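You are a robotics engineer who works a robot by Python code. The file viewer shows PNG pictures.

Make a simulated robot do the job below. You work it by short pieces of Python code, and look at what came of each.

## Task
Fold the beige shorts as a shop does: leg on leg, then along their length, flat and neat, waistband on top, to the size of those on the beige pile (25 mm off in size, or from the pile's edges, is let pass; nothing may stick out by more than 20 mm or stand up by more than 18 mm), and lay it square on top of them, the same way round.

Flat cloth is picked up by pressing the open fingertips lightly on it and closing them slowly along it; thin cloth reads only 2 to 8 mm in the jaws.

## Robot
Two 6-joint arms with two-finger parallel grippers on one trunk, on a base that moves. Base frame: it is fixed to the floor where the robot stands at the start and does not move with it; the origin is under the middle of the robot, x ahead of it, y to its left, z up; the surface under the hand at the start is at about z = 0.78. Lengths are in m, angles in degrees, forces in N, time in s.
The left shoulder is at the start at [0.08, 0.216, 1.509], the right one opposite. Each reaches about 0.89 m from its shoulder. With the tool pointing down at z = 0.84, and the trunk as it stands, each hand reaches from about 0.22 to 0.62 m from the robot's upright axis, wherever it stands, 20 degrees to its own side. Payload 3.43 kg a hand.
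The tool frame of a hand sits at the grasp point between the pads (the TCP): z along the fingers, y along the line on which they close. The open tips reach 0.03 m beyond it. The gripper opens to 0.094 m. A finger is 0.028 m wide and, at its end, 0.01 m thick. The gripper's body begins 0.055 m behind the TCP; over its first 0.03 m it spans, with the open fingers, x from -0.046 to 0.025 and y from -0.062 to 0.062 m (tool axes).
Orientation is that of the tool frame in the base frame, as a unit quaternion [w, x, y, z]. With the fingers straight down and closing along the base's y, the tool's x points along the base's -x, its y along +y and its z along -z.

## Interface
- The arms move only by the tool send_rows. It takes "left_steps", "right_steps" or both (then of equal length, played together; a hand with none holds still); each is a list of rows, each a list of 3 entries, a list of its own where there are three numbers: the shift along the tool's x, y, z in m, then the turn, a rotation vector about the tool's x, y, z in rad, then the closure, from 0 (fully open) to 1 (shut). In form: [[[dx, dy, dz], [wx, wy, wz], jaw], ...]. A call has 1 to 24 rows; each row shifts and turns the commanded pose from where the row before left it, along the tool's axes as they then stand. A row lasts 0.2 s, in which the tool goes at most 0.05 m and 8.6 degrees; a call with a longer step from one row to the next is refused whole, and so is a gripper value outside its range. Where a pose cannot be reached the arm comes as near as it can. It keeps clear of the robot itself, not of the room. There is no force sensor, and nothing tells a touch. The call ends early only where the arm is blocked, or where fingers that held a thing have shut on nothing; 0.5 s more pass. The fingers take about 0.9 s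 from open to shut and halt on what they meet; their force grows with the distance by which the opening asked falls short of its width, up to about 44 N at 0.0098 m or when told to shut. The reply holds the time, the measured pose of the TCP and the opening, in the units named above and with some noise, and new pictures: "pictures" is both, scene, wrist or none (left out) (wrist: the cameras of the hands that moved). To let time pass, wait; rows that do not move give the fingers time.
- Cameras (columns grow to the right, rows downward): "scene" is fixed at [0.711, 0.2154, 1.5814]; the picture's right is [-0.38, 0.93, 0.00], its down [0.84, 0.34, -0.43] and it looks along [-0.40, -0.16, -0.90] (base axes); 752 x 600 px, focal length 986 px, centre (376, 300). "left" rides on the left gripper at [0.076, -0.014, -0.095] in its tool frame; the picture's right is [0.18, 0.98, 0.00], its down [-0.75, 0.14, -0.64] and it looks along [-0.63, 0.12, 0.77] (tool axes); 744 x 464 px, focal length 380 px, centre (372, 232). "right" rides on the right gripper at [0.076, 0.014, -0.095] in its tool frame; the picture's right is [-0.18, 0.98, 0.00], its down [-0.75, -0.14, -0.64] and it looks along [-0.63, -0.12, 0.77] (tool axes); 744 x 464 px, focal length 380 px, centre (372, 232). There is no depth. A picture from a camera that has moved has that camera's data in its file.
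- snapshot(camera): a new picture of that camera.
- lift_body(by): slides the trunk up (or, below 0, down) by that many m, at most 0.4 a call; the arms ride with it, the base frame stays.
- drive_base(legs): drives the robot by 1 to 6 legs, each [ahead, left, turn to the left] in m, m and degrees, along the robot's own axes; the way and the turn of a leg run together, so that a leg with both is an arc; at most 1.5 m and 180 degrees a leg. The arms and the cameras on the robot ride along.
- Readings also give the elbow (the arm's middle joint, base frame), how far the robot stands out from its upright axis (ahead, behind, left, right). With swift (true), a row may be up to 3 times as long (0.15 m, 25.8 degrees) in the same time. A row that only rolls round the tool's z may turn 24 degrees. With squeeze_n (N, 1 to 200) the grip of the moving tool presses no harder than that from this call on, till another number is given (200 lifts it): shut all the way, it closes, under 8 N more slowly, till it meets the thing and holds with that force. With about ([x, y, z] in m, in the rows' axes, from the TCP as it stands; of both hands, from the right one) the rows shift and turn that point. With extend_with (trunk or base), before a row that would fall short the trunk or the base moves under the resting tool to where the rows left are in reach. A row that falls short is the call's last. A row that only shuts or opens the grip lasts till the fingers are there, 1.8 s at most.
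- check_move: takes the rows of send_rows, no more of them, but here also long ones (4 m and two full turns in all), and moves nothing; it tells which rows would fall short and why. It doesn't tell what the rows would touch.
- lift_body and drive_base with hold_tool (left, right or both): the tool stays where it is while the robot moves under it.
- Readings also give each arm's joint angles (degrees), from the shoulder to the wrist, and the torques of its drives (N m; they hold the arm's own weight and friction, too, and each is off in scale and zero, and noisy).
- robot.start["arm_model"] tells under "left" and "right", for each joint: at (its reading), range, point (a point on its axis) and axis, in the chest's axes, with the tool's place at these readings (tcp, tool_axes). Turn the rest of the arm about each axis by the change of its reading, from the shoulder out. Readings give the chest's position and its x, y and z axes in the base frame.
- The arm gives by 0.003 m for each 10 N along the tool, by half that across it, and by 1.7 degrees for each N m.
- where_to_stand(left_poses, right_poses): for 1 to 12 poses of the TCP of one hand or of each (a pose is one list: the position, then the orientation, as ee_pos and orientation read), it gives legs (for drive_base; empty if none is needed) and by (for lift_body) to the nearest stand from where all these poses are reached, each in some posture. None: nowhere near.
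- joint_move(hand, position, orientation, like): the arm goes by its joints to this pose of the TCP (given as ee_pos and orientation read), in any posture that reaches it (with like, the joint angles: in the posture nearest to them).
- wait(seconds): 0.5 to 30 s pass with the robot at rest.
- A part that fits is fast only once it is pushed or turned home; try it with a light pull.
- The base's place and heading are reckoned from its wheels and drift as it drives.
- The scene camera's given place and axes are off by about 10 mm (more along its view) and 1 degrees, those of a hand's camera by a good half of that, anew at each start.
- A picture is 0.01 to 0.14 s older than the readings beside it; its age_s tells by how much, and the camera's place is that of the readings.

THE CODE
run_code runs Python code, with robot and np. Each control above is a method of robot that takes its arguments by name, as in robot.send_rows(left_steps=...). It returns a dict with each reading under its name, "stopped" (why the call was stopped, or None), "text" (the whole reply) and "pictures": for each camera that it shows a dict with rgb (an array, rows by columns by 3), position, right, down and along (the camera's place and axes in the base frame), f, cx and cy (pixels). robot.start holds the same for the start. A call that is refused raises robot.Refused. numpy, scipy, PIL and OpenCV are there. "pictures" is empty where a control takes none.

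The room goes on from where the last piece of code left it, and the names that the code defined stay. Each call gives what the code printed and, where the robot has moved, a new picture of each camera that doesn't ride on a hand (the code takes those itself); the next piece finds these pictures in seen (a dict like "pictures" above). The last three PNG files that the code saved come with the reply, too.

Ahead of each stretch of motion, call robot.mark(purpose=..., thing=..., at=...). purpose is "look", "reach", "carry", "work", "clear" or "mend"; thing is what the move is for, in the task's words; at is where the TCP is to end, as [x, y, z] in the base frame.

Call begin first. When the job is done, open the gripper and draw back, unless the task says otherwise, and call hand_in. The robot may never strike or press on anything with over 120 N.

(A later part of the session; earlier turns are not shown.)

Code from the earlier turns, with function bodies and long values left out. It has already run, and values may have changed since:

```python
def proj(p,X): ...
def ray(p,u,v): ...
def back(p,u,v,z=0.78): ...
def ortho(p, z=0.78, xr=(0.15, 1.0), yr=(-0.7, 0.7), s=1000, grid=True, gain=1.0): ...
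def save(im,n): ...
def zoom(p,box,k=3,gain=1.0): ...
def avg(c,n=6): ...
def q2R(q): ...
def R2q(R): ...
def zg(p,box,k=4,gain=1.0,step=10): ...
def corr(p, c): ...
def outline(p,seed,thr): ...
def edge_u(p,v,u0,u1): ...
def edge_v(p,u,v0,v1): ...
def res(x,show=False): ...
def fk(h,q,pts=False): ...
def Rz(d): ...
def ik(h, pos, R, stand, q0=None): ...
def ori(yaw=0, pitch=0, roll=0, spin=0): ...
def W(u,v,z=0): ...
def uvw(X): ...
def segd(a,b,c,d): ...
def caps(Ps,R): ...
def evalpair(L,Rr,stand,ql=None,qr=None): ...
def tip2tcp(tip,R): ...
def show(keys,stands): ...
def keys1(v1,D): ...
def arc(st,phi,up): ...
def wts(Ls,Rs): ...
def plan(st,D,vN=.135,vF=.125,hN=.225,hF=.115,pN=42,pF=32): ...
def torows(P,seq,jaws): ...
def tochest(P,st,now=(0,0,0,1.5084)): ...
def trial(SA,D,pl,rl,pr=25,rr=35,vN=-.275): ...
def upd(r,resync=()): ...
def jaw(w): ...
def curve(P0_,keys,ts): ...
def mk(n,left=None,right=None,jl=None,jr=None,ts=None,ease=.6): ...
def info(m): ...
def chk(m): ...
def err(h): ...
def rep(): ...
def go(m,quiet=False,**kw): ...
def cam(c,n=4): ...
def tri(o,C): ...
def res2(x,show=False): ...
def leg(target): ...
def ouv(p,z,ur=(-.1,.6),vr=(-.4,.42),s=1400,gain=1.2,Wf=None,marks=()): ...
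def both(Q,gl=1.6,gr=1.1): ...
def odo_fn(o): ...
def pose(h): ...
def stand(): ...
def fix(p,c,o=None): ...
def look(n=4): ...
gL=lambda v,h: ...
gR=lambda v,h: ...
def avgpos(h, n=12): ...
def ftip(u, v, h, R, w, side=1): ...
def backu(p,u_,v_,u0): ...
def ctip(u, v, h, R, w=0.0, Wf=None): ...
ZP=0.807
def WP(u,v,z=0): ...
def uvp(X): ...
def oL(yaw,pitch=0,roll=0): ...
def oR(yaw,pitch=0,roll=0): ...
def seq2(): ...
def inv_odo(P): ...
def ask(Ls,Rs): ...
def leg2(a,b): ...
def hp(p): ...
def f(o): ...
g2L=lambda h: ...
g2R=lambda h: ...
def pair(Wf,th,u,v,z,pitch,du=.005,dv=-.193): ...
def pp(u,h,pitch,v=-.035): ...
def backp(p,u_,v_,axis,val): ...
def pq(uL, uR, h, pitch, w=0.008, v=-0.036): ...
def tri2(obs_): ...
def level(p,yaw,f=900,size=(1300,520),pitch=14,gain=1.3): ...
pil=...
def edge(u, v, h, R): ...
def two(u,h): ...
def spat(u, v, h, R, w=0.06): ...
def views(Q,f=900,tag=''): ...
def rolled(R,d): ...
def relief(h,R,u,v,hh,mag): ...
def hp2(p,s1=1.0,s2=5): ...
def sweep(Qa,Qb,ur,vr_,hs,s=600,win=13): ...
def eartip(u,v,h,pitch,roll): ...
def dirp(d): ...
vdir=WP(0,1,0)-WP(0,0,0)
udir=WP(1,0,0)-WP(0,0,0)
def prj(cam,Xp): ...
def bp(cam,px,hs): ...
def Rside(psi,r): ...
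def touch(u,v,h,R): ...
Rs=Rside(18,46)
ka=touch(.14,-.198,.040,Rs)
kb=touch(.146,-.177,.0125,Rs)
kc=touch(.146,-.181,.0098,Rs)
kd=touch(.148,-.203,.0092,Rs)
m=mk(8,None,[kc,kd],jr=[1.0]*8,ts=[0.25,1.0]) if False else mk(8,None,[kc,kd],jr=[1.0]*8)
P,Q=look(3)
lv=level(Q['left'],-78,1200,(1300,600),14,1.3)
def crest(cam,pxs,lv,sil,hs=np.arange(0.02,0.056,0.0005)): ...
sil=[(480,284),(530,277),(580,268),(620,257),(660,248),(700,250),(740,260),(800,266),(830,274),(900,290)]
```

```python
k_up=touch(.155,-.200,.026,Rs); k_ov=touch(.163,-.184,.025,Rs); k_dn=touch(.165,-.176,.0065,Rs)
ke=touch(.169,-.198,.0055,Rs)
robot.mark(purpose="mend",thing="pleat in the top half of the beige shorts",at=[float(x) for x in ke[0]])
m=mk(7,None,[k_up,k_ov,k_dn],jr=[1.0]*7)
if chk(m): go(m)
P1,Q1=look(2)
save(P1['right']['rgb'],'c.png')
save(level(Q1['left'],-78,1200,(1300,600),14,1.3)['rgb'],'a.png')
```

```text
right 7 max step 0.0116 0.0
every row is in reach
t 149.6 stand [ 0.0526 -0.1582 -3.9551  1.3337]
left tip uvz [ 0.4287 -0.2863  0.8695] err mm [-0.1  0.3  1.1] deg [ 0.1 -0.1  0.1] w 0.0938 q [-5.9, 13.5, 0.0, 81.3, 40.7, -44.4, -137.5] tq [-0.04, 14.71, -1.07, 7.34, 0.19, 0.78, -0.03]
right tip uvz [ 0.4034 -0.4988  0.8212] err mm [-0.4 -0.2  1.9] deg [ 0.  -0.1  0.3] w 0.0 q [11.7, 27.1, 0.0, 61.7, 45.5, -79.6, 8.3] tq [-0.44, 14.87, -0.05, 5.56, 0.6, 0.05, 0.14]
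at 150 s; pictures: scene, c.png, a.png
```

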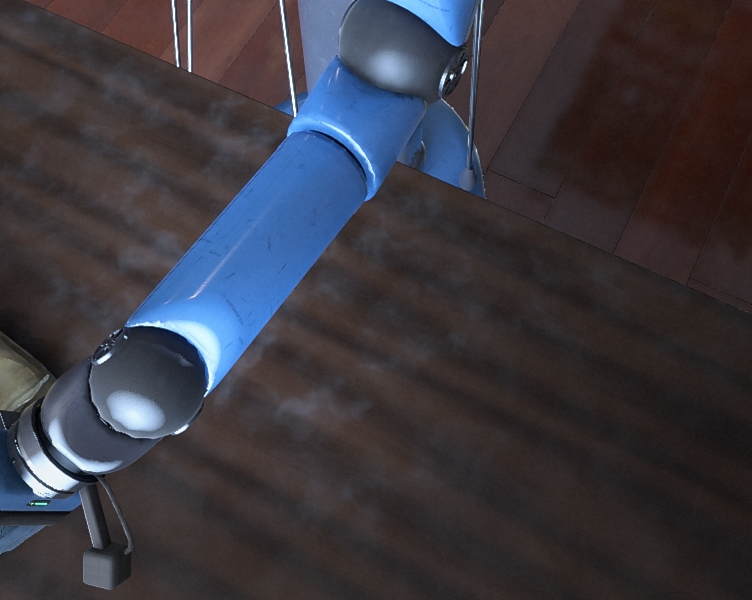

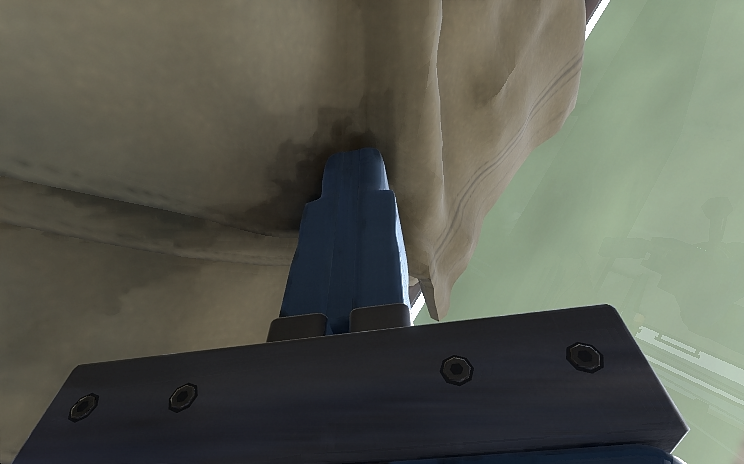

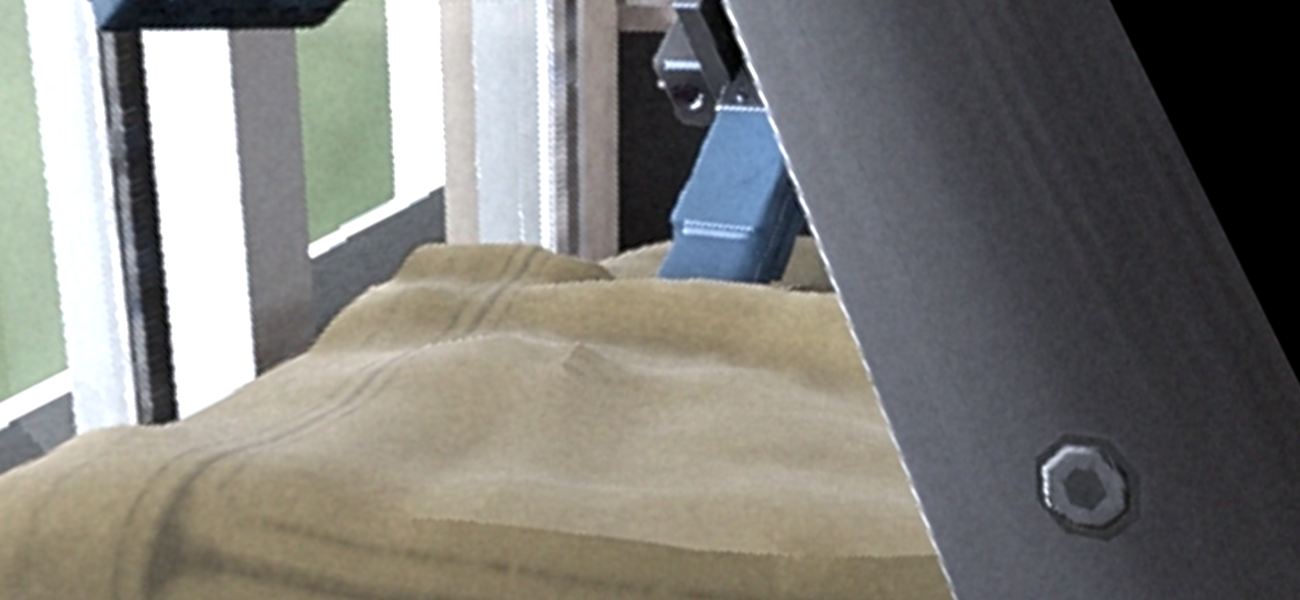

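```python
ke=touch(.168,-.194,.0068,Rs)
m=mk(6,None,[ke],jr=[1.0]*6)
if chk(m): go(m)
P,Q=look(2)
save(P['right']['rgb'],'c.png')
lv=level(Q['left'],-78,1200,(1300,600),14,1.3)
save(lv['rgb'],'a.png')
```

```text
right 6 max step 0.0039 0.0
every row is in reach
t 151.2 stand [ 0.0526 -0.1582 -3.9551  1.3337]
left tip uvz [ 0.429  -0.2859  0.8694] err mm [0.2 0.7 1. ] deg [ 0.1 -0.1  0.1] w 0.0938 q [-5.9, 13.5, 0.0, 81.3, 40.7, -44.4, -137.5] tq [-0.44, 14.81, -1.2, 7.43, 0.27, 0.75, -0.06]
right tip uvz [ 0.405  -0.5152  0.8207] err mm [0.4 1.4 1. ] deg [ 0.3 -0.2  0.3] w 0.0 q [13.6, 28.1, 0.0, 59.8, 45.9, -80.5, 6.3] tq [1.95, 16.16, -0.17, 5.13, 0.18, 0.13, 0.07]
at 152 s; pictures: scene, c.png, a.png
```

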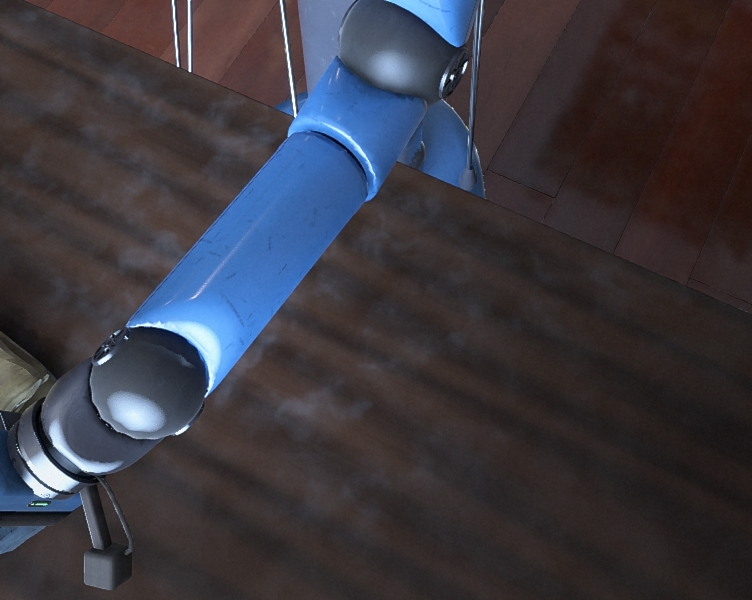

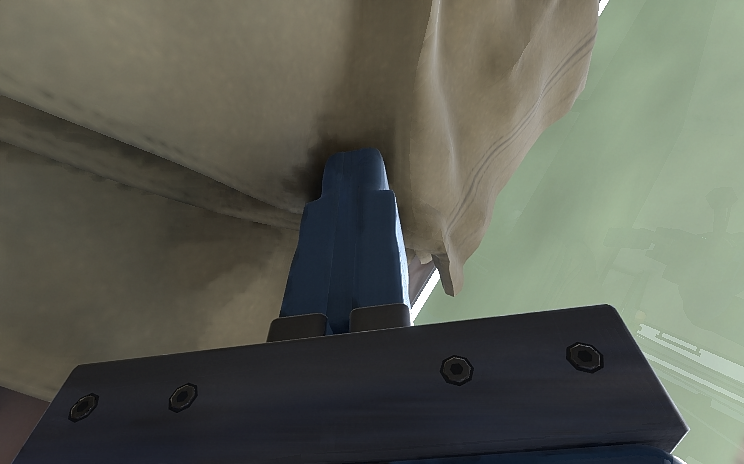

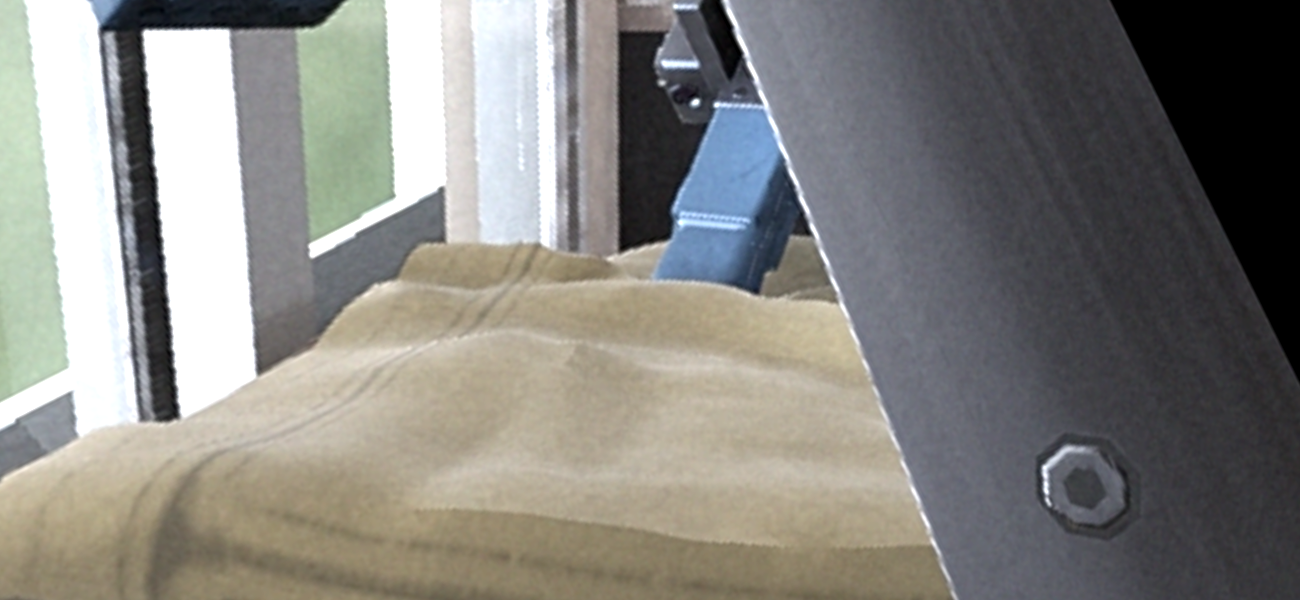

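```python
kf=touch(.167,-.197,.028,Rs)
Rv=Rside(8,58)
kg=(WP(.14,-.245,ZP+.095),Rv)
robot.mark(purpose="clear",thing="beige shorts on the pile",at=[float(x) for x in kg[0]])
m=mk(9,None,[kf,kg],jr=[1,1,1,0.9,0.7,0.5,0.3,0.1,0.0])
if chk(m): go(m)
P,Q=look(3)
save(P['right']['rgb'],'c.png')
lv=level(Q['left'],-78,1200,(1300,600),14,1.3)
save(lv['rgb'],'a.png')
print(uvp(Q['right']['position']))
```

```text
right 9 max step 0.0157 4.6
every row is in reach
t 153.8 stand [ 0.0526 -0.1582 -3.9551  1.3336]
left tip uvz [ 0.4294 -0.2864  0.8691] err mm [0.6 0.2 0.7] deg [ 0. -0.  0.] w 0.0938 q [-5.9, 13.5, 0.0, 81.3, 40.7, -44.4, -137.5] tq [-0.12, 14.88, -1.2, 7.5, 0.2, 0.73, -0.01]
right tip uvz [ 0.3745 -0.5465  0.887 ] err mm [-0.4 -0.3  0.9] deg [-0.   0.  -0.1] w 0.094 q [21.1, 29.3, 0.0, 63.1, 58.0, -96.3, -1.1] tq [0.1, 17.08, 0.12, 6.01, 1.03, -0.16, 0.12]
[ 0.0533 -0.3034  0.9683]
at 154 s; pictures: scene, c.png, a.png
```

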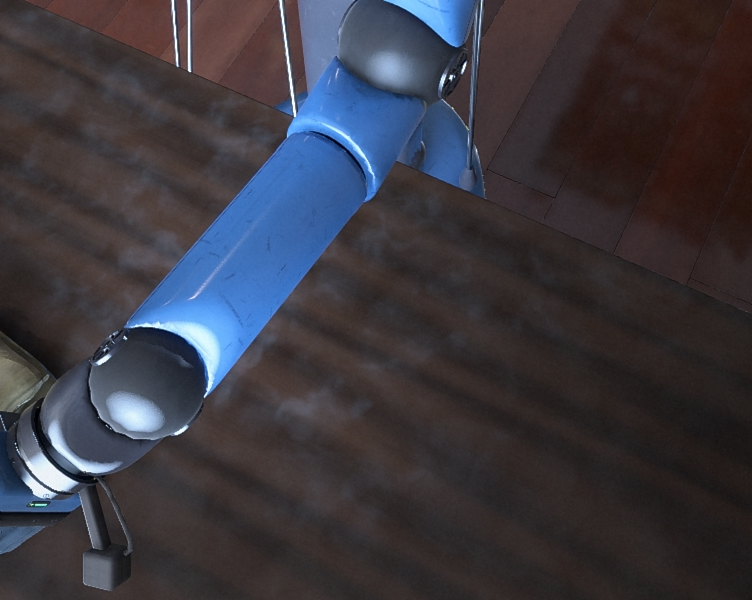

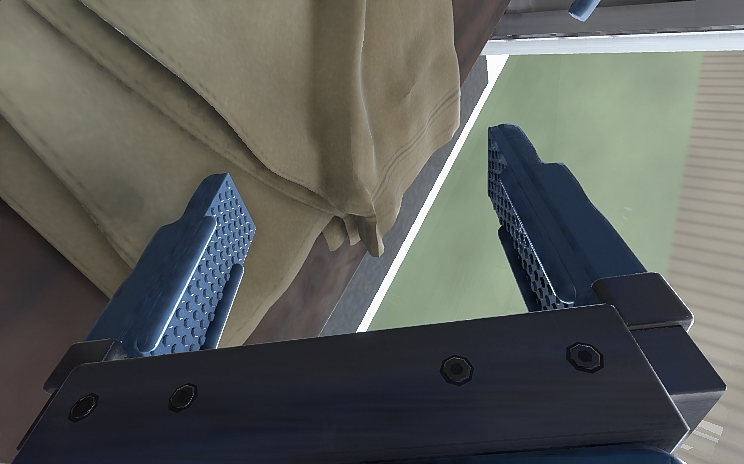

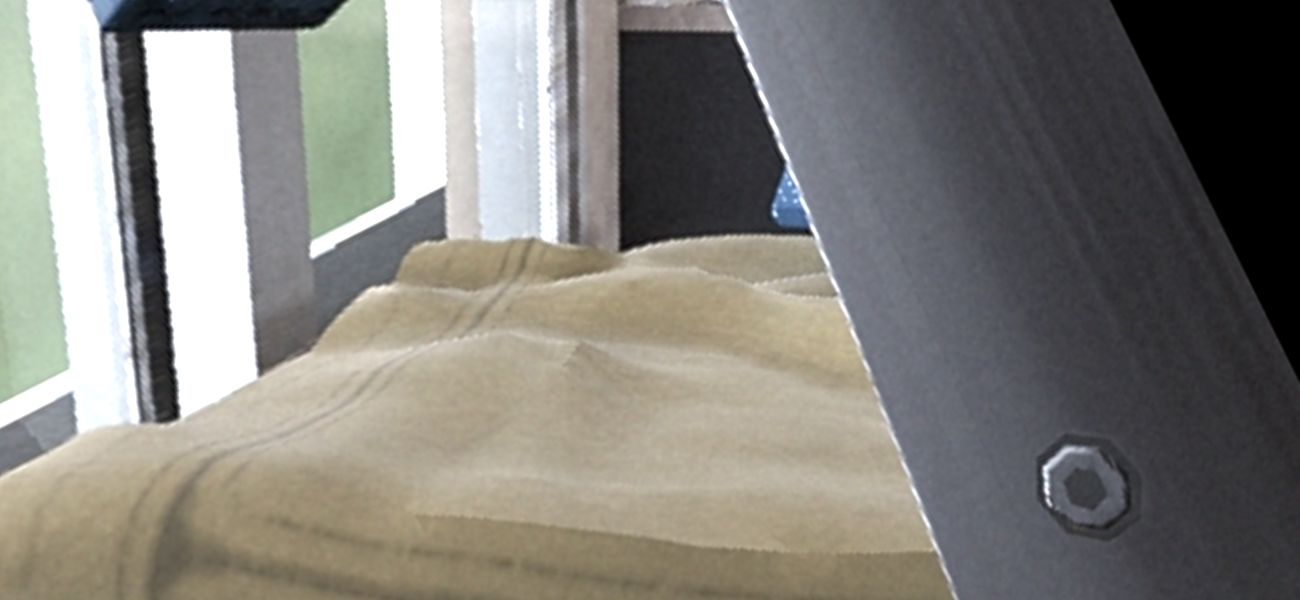

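```python
sil=[(480,291),(530,285),(580,277),(620,268),(660,267),(700,268),(740,281),(800,296),(830,298),(900,305)]
crest(Q['right'],[(363,10),(364,60),(367,110),(375,150),(377,185)],lv,sil)
print('ear near',tri2([(lv,(530,239)),(Q['right'],(377,216))]),'ear far',tri2([(lv,(417,243)),(Q['right'],(381,256))]))
sil3=[(600,258),(630,250),(680,239),(730,235),(810,237),(900,245),(1000,255)]
crest(Q['right'],[(0,115),(60,180),(130,265)],lv,sil3,np.arange(-0.005,0.04,0.0005))
for px in [(680,239),(730,235),(810,237)]: print(px,[np.round(backp(lv,px[0],px[1],1,vv),3).tolist() for vv in (-0.27,-0.29)])
save(zg(Q['right'],(200,0,480,280),4,1.6,20),'a.png')
im=ouv(Q['right'],ZP+0.015,(-0.03,0.32),(-0.36,0.06),2200,1.5,Wf=WP,marks=pil)
save(im if not isinstance(im,dict) else im['rgb'],'b.png')
```

```text
(363, 10) (np.float64(1.1000000000000227), [0.114, -0.13, 0.035], (879, 304))
(364, 60) (np.float64(0.0), [0.135, -0.139, 0.034], (796, 295))
(367, 110) (np.float64(0.47500000000002274), [0.158, -0.151, 0.036], (717, 274))
(375, 150) (np.float64(0.7250000000000227), [0.183, -0.154, 0.036], (631, 267))
(377, 185) (np.float64(0.36000000000001364), [0.211, -0.155, 0.029], (534, 284))
ear near (array([ 0.2184, -0.1749,  0.0385]), array([0.4, 0.2])) ear far (array([ 0.2564, -0.1797,  0.0342]), array([1.9, 0.8]))
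(0, 115) (np.float64(0.5), [0.079, -0.279, 0.018], (985, 254))
(60, 180) (np.float64(0.4000000000000057), [0.1, -0.281, 0.019], (926, 248))
(130, 265) (np.float64(0.3111111111111029), [0.136, -0.287, 0.02], (829, 239))
(680, 239) [[0.19, -0.27, 0.021], [0.194, -0.29, 0.017]]
(730, 235) [[0.171, -0.27, 0.024], [0.174, -0.29, 0.02]]
(810, 237) [[0.142, -0.27, 0.024], [0.143, -0.29, 0.02]]
at 154 s; pictures: a.png, b.png
```

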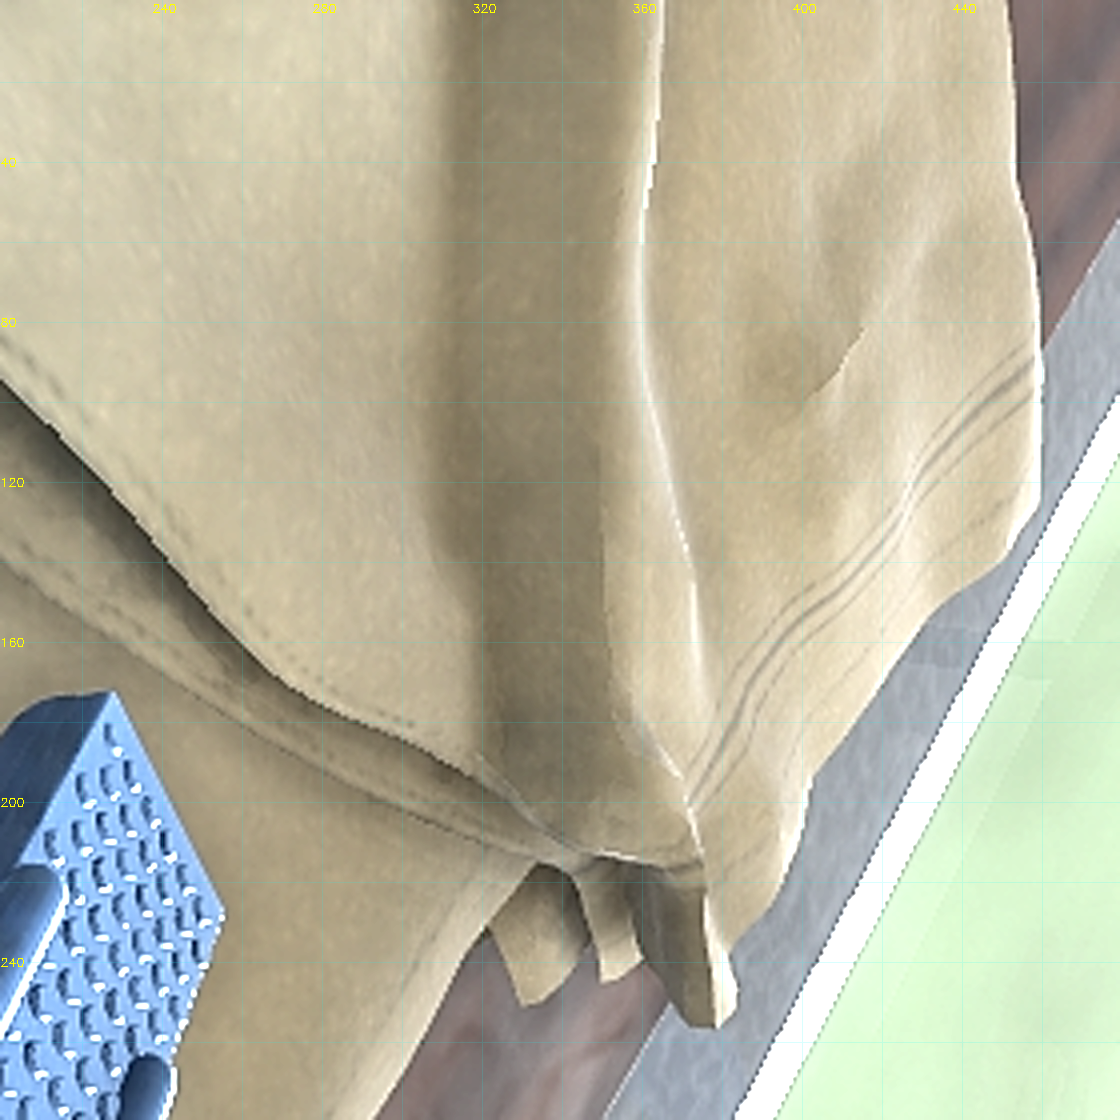

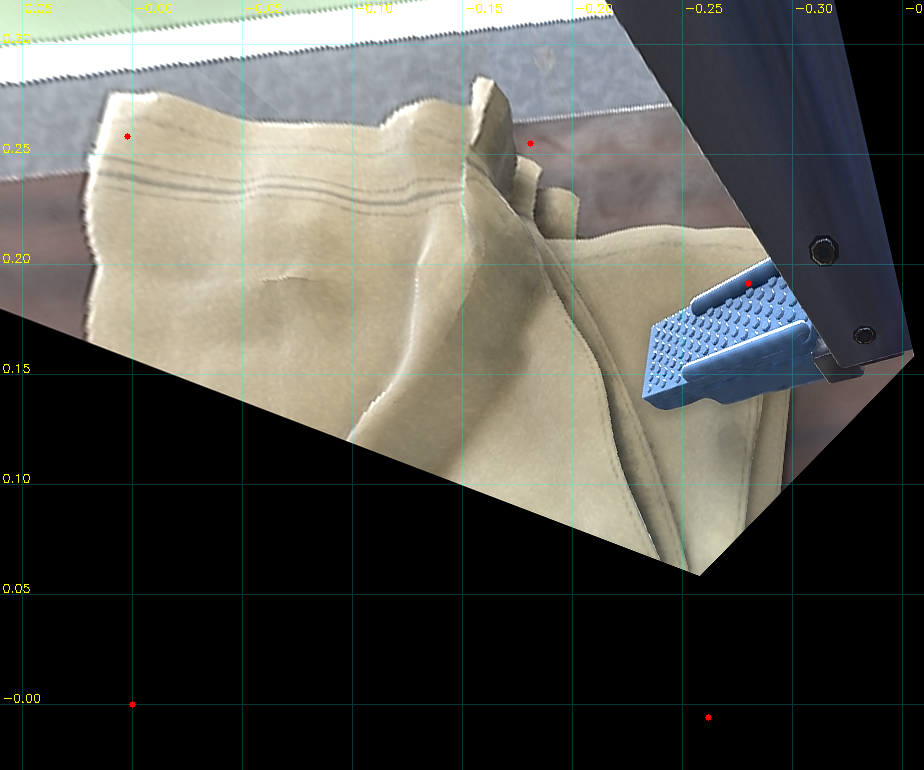

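```python
for psi,r in [(18,46),(26,48),(32,50),(38,52)]:
    Rt=Rside(psi,r)
    print(psi,r)
    m=mk(20,None,[touch(.215,-.16,.06,Rt),touch(.228,-.138,.005,Rt),touch(.230,-.198,.005,Rt)],jr=[1.0]*20)
    chk(m)
```

```text
18 46
right 20 max step 0.0163 2.8
every row is in reach
26 48
right 20 max step 0.0161 3.7
every row is in reach
32 50
right 20 max step 0.0161 4.5
every row is in reach
38 52
right 20 max step 0.0161 5.5
every row is in reach
at 154 s; pictures: scene
```

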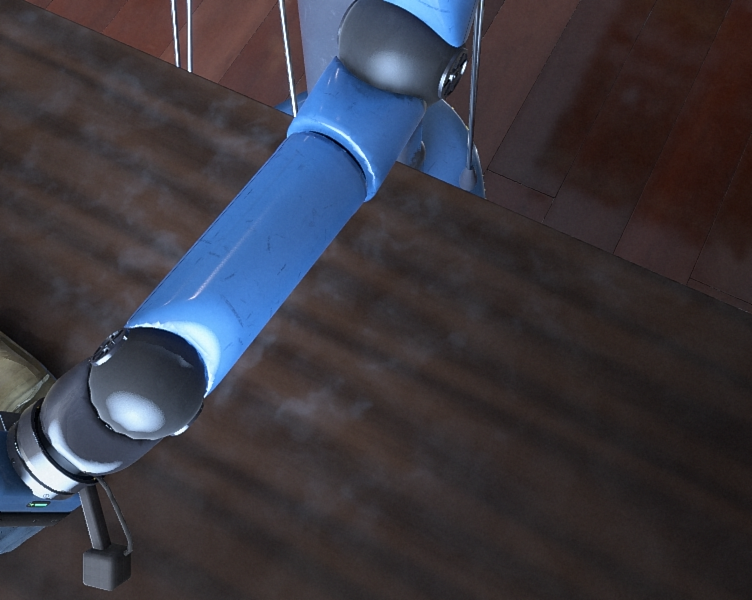

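```python
s1=touch(.205,-.150,.070,Rs); s2=touch(.224,-.119,.035,Rs); s3=touch(.226,-.121,.010,Rs)
s4=touch(.226,-.150,.0075,Rs); s5=touch(.226,-.178,.006,Rs)
robot.mark(purpose="mend",thing="kink at the waistband's end of the beige shorts",at=[float(x) for x in s5[0]])
m=mk(12,None,[s1,s2,s3],jr=[0.25,0.5,0.75]+[1.0]*9)
if chk(m): go(m,quiet=True)
P1,Q1=look(1)
m=mk(10,None,[s4,s5],jr=[1.0]*10)
if chk(m): go(m)
P,Q=look(2)
save(P['right']['rgb'],'c.png')
save(level(Q1['left'],-70,1000,(1300,600),16,1.3)['rgb'],'b.png')
save(level(Q['left'],-70,1000,(1300,600),16,1.3)['rgb'],'a.png')
```

```text
right 12 max step 0.0268 4.6
every row is in reach
right 10 max step 0.0074 0.0
every row is in reach
t 158.9 stand [ 0.0526 -0.1582 -3.9551  1.3336]
left tip uvz [ 0.4292 -0.2861  0.8692] err mm [0.4 0.5 0.8] deg [ 0.1 -0.1  0.1] w 0.0938 q [-5.9, 13.5, 0.0, 81.3, 40.7, -44.4, -137.5] tq [-0.37, 14.98, -0.94, 7.64, 0.21, 0.82, -0.03]
right tip uvz [ 0.4638 -0.5067  0.8194] err mm [-0.3  0.4  0.6] deg [ 0.1 -0.  -0.1] w 0.0 q [11.4, 43.3, 0.0, 32.7, 48.0, -70.5, -0.9] tq [1.32, 20.07, 0.07, 5.53, 0.49, 0.04, 0.12]
at 159 s; pictures: scene, c.png, b.png, a.png
```

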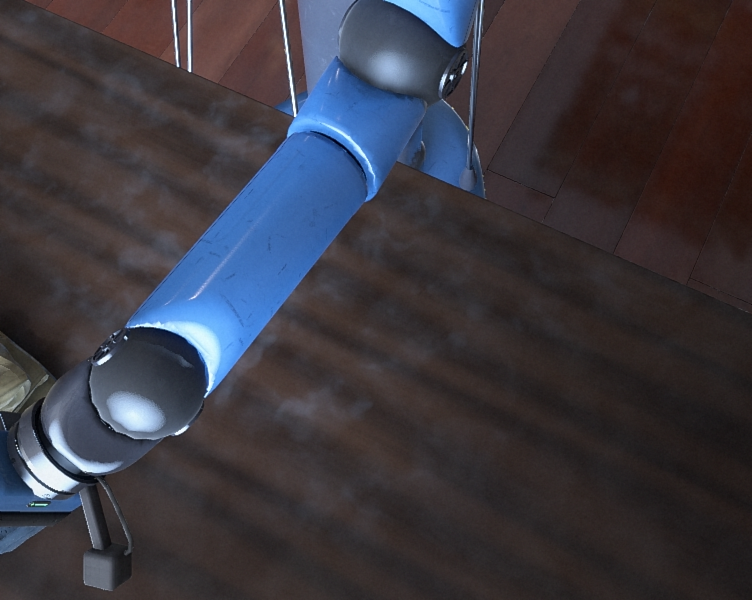

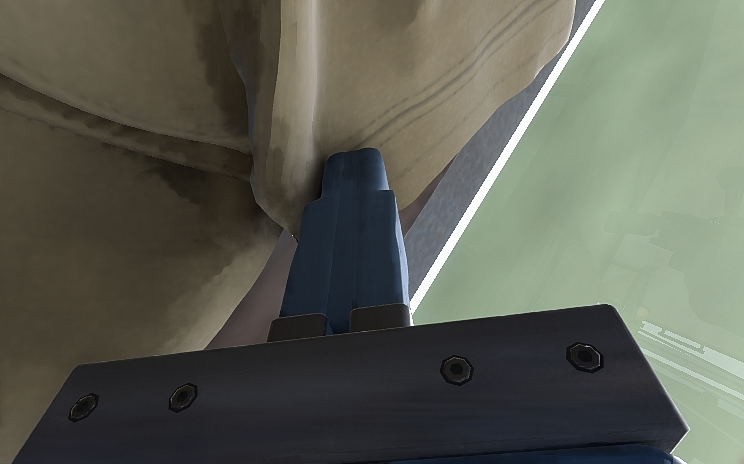

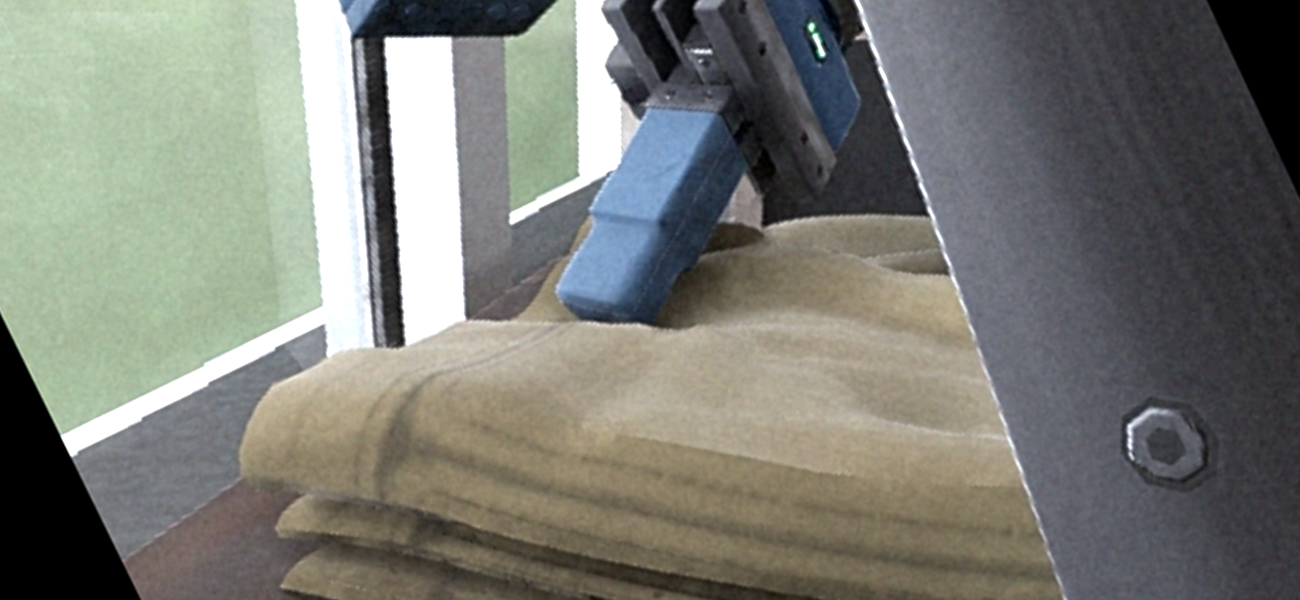

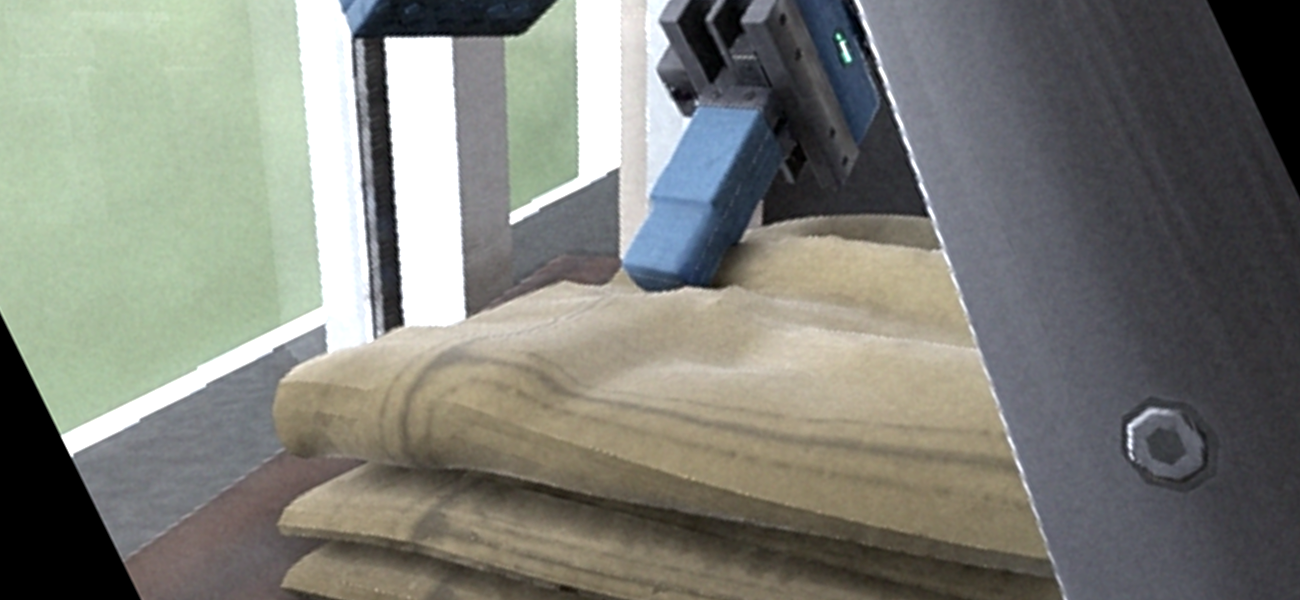

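```python
b1=touch(.226,-.150,.007,Rs)
robot.mark(purpose="mend",thing="top half of the beige shorts, dragged to the right",at=[float(x) for x in b1[0]])
m=mk(7,None,[b1],jr=[1.0]*7)
if chk(m): go(m)
P,Q=look(2)
save(P['right']['rgb'],'c.png')
save(level(Q['left'],-70,1000,(1300,600),16,1.3)['rgb'],'a.png')
```

```text
right 7 max step 0.0052 0.0
every row is in reach
t 160.6 stand [ 0.0526 -0.1582 -3.9551  1.3336]
left tip uvz [ 0.4292 -0.2862  0.8692] err mm [0.4 0.4 0.8] deg [ 0.1 -0.1  0.1] w 0.0938 q [-5.9, 13.5, 0.0, 81.3, 40.7, -44.4, -137.5] tq [-0.27, 14.57, -1.08, 8.04, 0.25, 0.77, -0.03]
right tip uvz [ 0.467  -0.4796  0.8197] err mm [-0.2 -0.3 -0.1] deg [ 0.  -0.   0.1] w 0.0 q [8.6, 42.7, 0.0, 34.0, 47.7, -69.0, 1.6] tq [0.31, 20.24, 0.05, 5.73, 0.87, -0.11, 0.15]
at 161 s; pictures: scene, c.png, a.png
```

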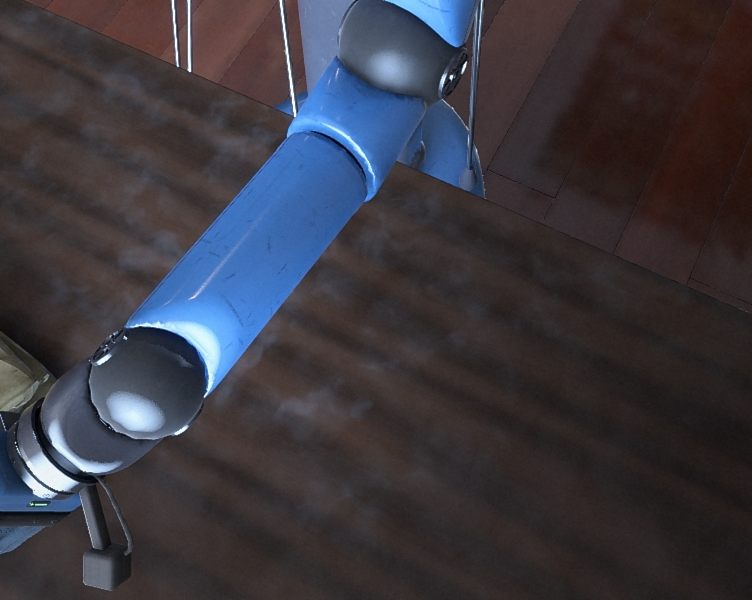

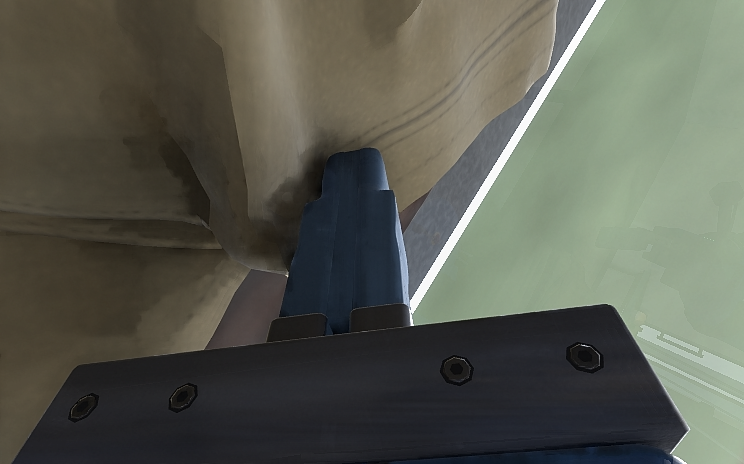

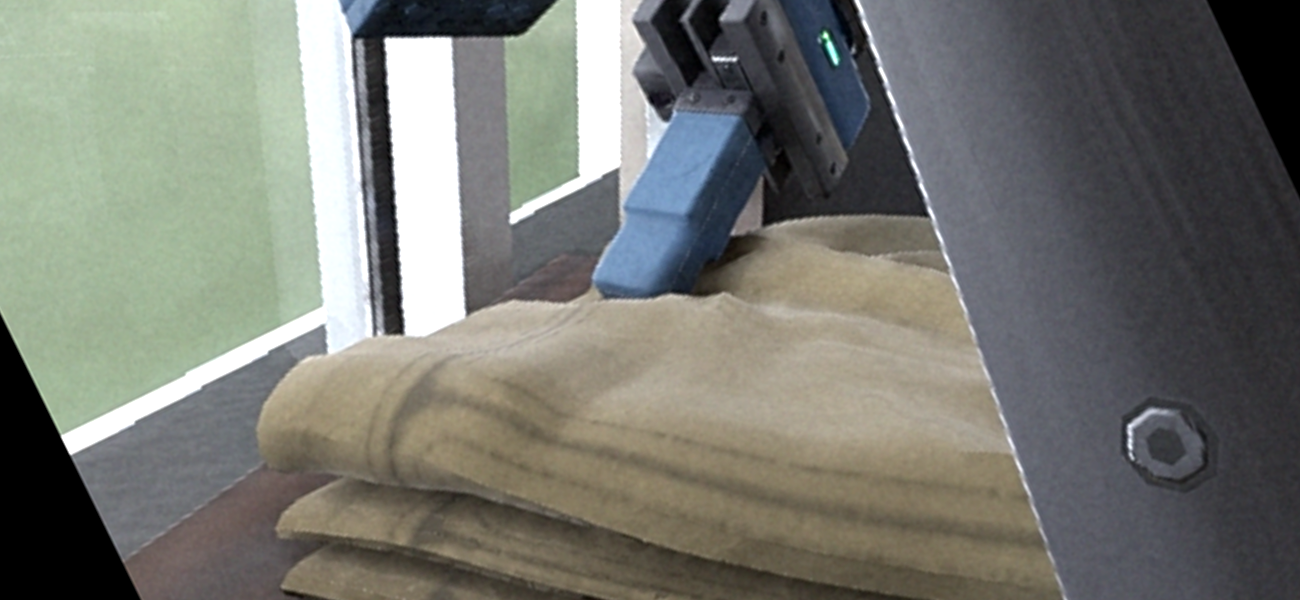

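```python
b2=touch(.226,-.121,.0075,Rs)
robot.mark(purpose="mend",thing="top half of the beige shorts, dragged to the right",at=[float(x) for x in b2[0]])
m=mk(7,None,[b2],jr=[1.0]*7)
if chk(m): go(m)
P,Q=look(2)
save(P['right']['rgb'],'c.png')
save(level(Q['left'],-70,1000,(1300,600),16,1.3)['rgb'],'a.png')
```

```text
right 7 max step 0.0054 0.0
every row is in reach
t 162.7 stand [ 0.0526 -0.1582 -3.9551  1.3336]
left tip uvz [ 0.4292 -0.2864  0.8692] err mm [0.4 0.2 0.8] deg [ 0. -0.  0.] w 0.0938 q [-5.9, 13.5, 0.0, 81.3, 40.7, -44.4, -137.5] tq [-0.16, 14.85, -1.29, 7.46, 0.23, 0.75, -0.08]
right tip uvz [ 0.47   -0.4509  0.8201] err mm [-0.3 -0.4 -0.1] deg [-0.1  0.  -0.1] w 0.0 q [5.7, 42.5, 0.0, 34.4, 47.5, -67.0, 3.8] tq [-0.27, 19.91, -0.16, 5.48, 0.92, -0.09, 0.14]
at 163 s; pictures: scene, c.png, a.png
```

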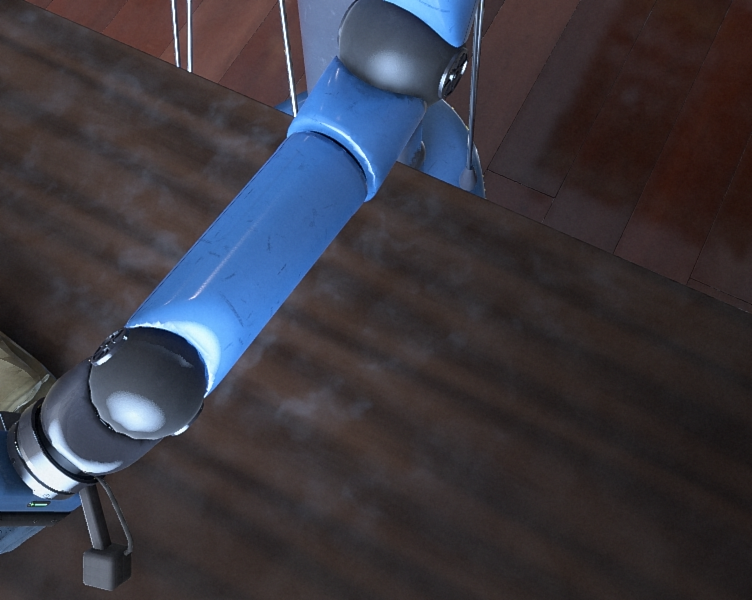

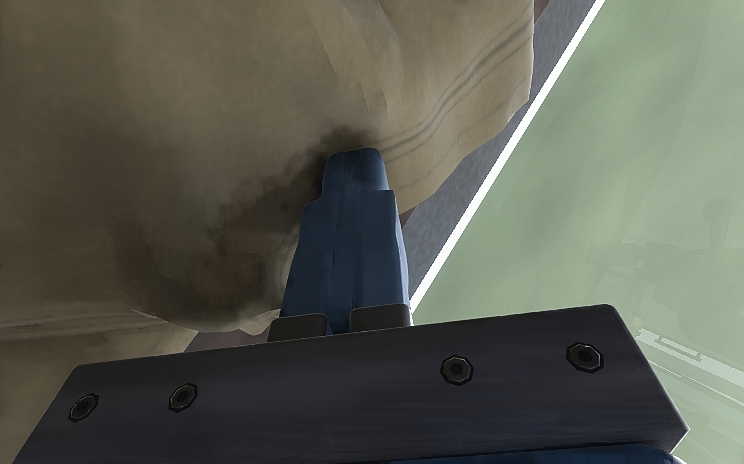

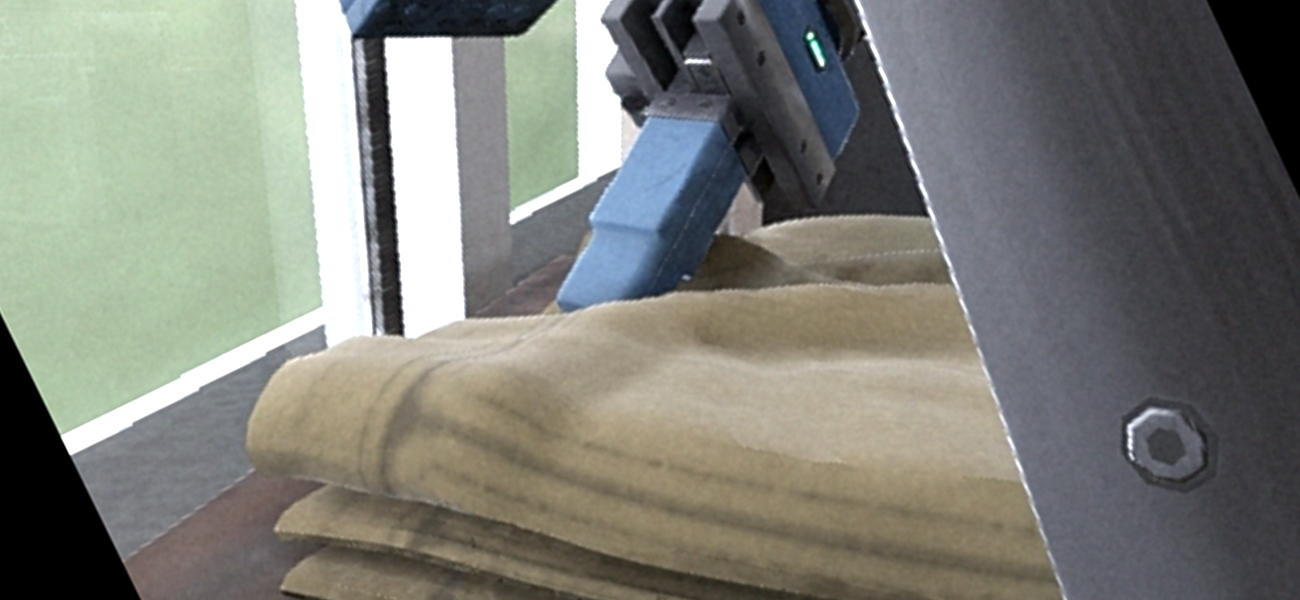

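```python
lv=level(Q['left'],-70,1000,(1300,600),16,1.3)
sil=[(560,313),(610,304),(660,295),(700,290),(760,288),(820,283),(870,287),(940,284),(1100,290)]
crest(Q['right'],[(378,3),(390,35),(400,70),(398,105)],lv,sil)
save(zg(Q['right'],(230,0,560,220),4,2.0,20),'a.png')
for px in [(247,445),(330,482),(400,497),(600,560)]:
    print(px,[np.round(backp(lv,px[0],px[1],2,ZP+hh),3).tolist() for hh in (0.008,0.015)])
```

```text
(378, 3) (np.float64(1.1666666666666856), [0.171, -0.095, 0.035], (762, 289))
(390, 35) (np.float64(0.9333333333333371), [0.18, -0.094, 0.034], (728, 290))
(400, 70) (np.float64(0.375), [0.191, -0.094, 0.033], (689, 291))
(398, 105) (np.float64(0.5400000000000205), [0.202, -0.097, 0.03], (657, 295))
(247, 445) [[0.276, -0.011, 0.008], [0.265, 0.001, 0.015]]
(330, 482) [[0.245, -0.002, 0.008], [0.236, 0.01, 0.015]]
(400, 497) [[0.227, -0.001, 0.008], [0.218, 0.011, 0.015]]
(600, 560) [[0.176, 0.008, 0.008], [0.171, 0.019, 0.015]]
at 163 s; pictures: a.png
```

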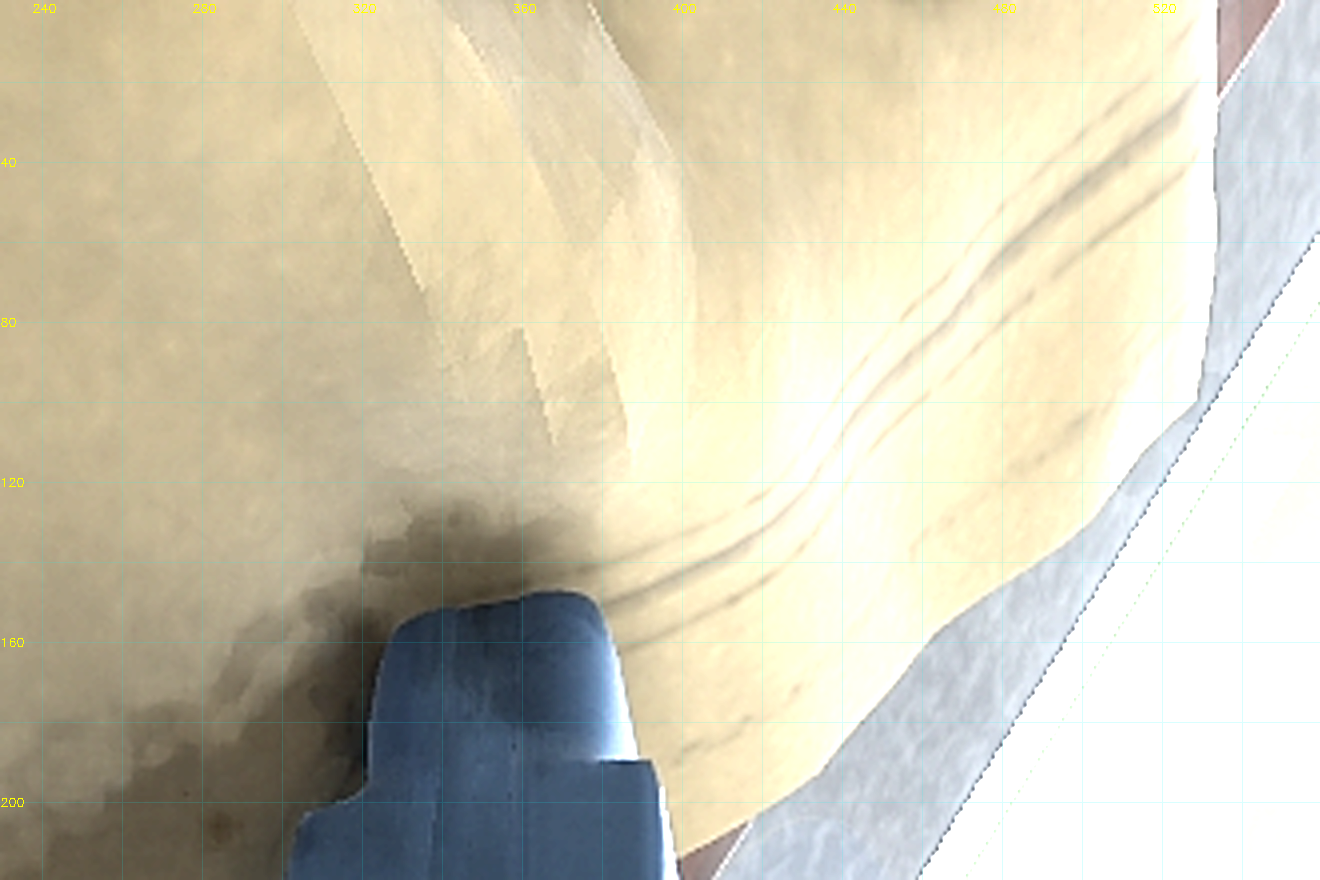

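```python
b3=touch(.226,-.128,.0078,Rs); b4=touch(.226,-.128,.045,Rs)
robot.mark(purpose="clear",thing="beige shorts on the pile",at=[float(x) for x in kg[0]])
go(mk(2,None,[b3],jr=[1.0]*2),quiet=True)
m=mk(11,None,[b4,touch(.205,-.16,.075,Rs),kg],jr=[1,1,1,1,1,0.9,0.7,0.5,0.3,0.1,0.0])
if chk(m): go(m)
P,Q=look(3)
save(P['right']['rgb'],'c.png')
lv=level(Q['left'],-70,1000,(1300,600),16,1.3)
save(lv['rgb'],'a.png')
```

```text
right 11 max step 0.0267 4.9
every row is in reach
t 166.4 stand [ 0.0526 -0.1582 -3.9551  1.3336]
left tip uvz [ 0.4293 -0.2861  0.8691] err mm [0.5 0.5 0.7] deg [ 0.1 -0.1  0.1] w 0.0938 q [-5.9, 13.5, 0.0, 81.3, 40.7, -44.4, -137.5] tq [-0.22, 14.65, -1.36, 7.76, 0.19, 0.85, -0.04]
right tip uvz [ 0.3744 -0.5468  0.8866] err mm [-0.5 -0.7  0.4] deg [ 0.2 -0.1  0. ] w 0.094 q [21.2, 29.4, 0.0, 62.6, 58.2, -96.4, -1.5] tq [0.27, 17.38, -0.1, 5.94, 1.06, -0.25, 0.09]
at 166 s; pictures: scene, c.png, a.png
```

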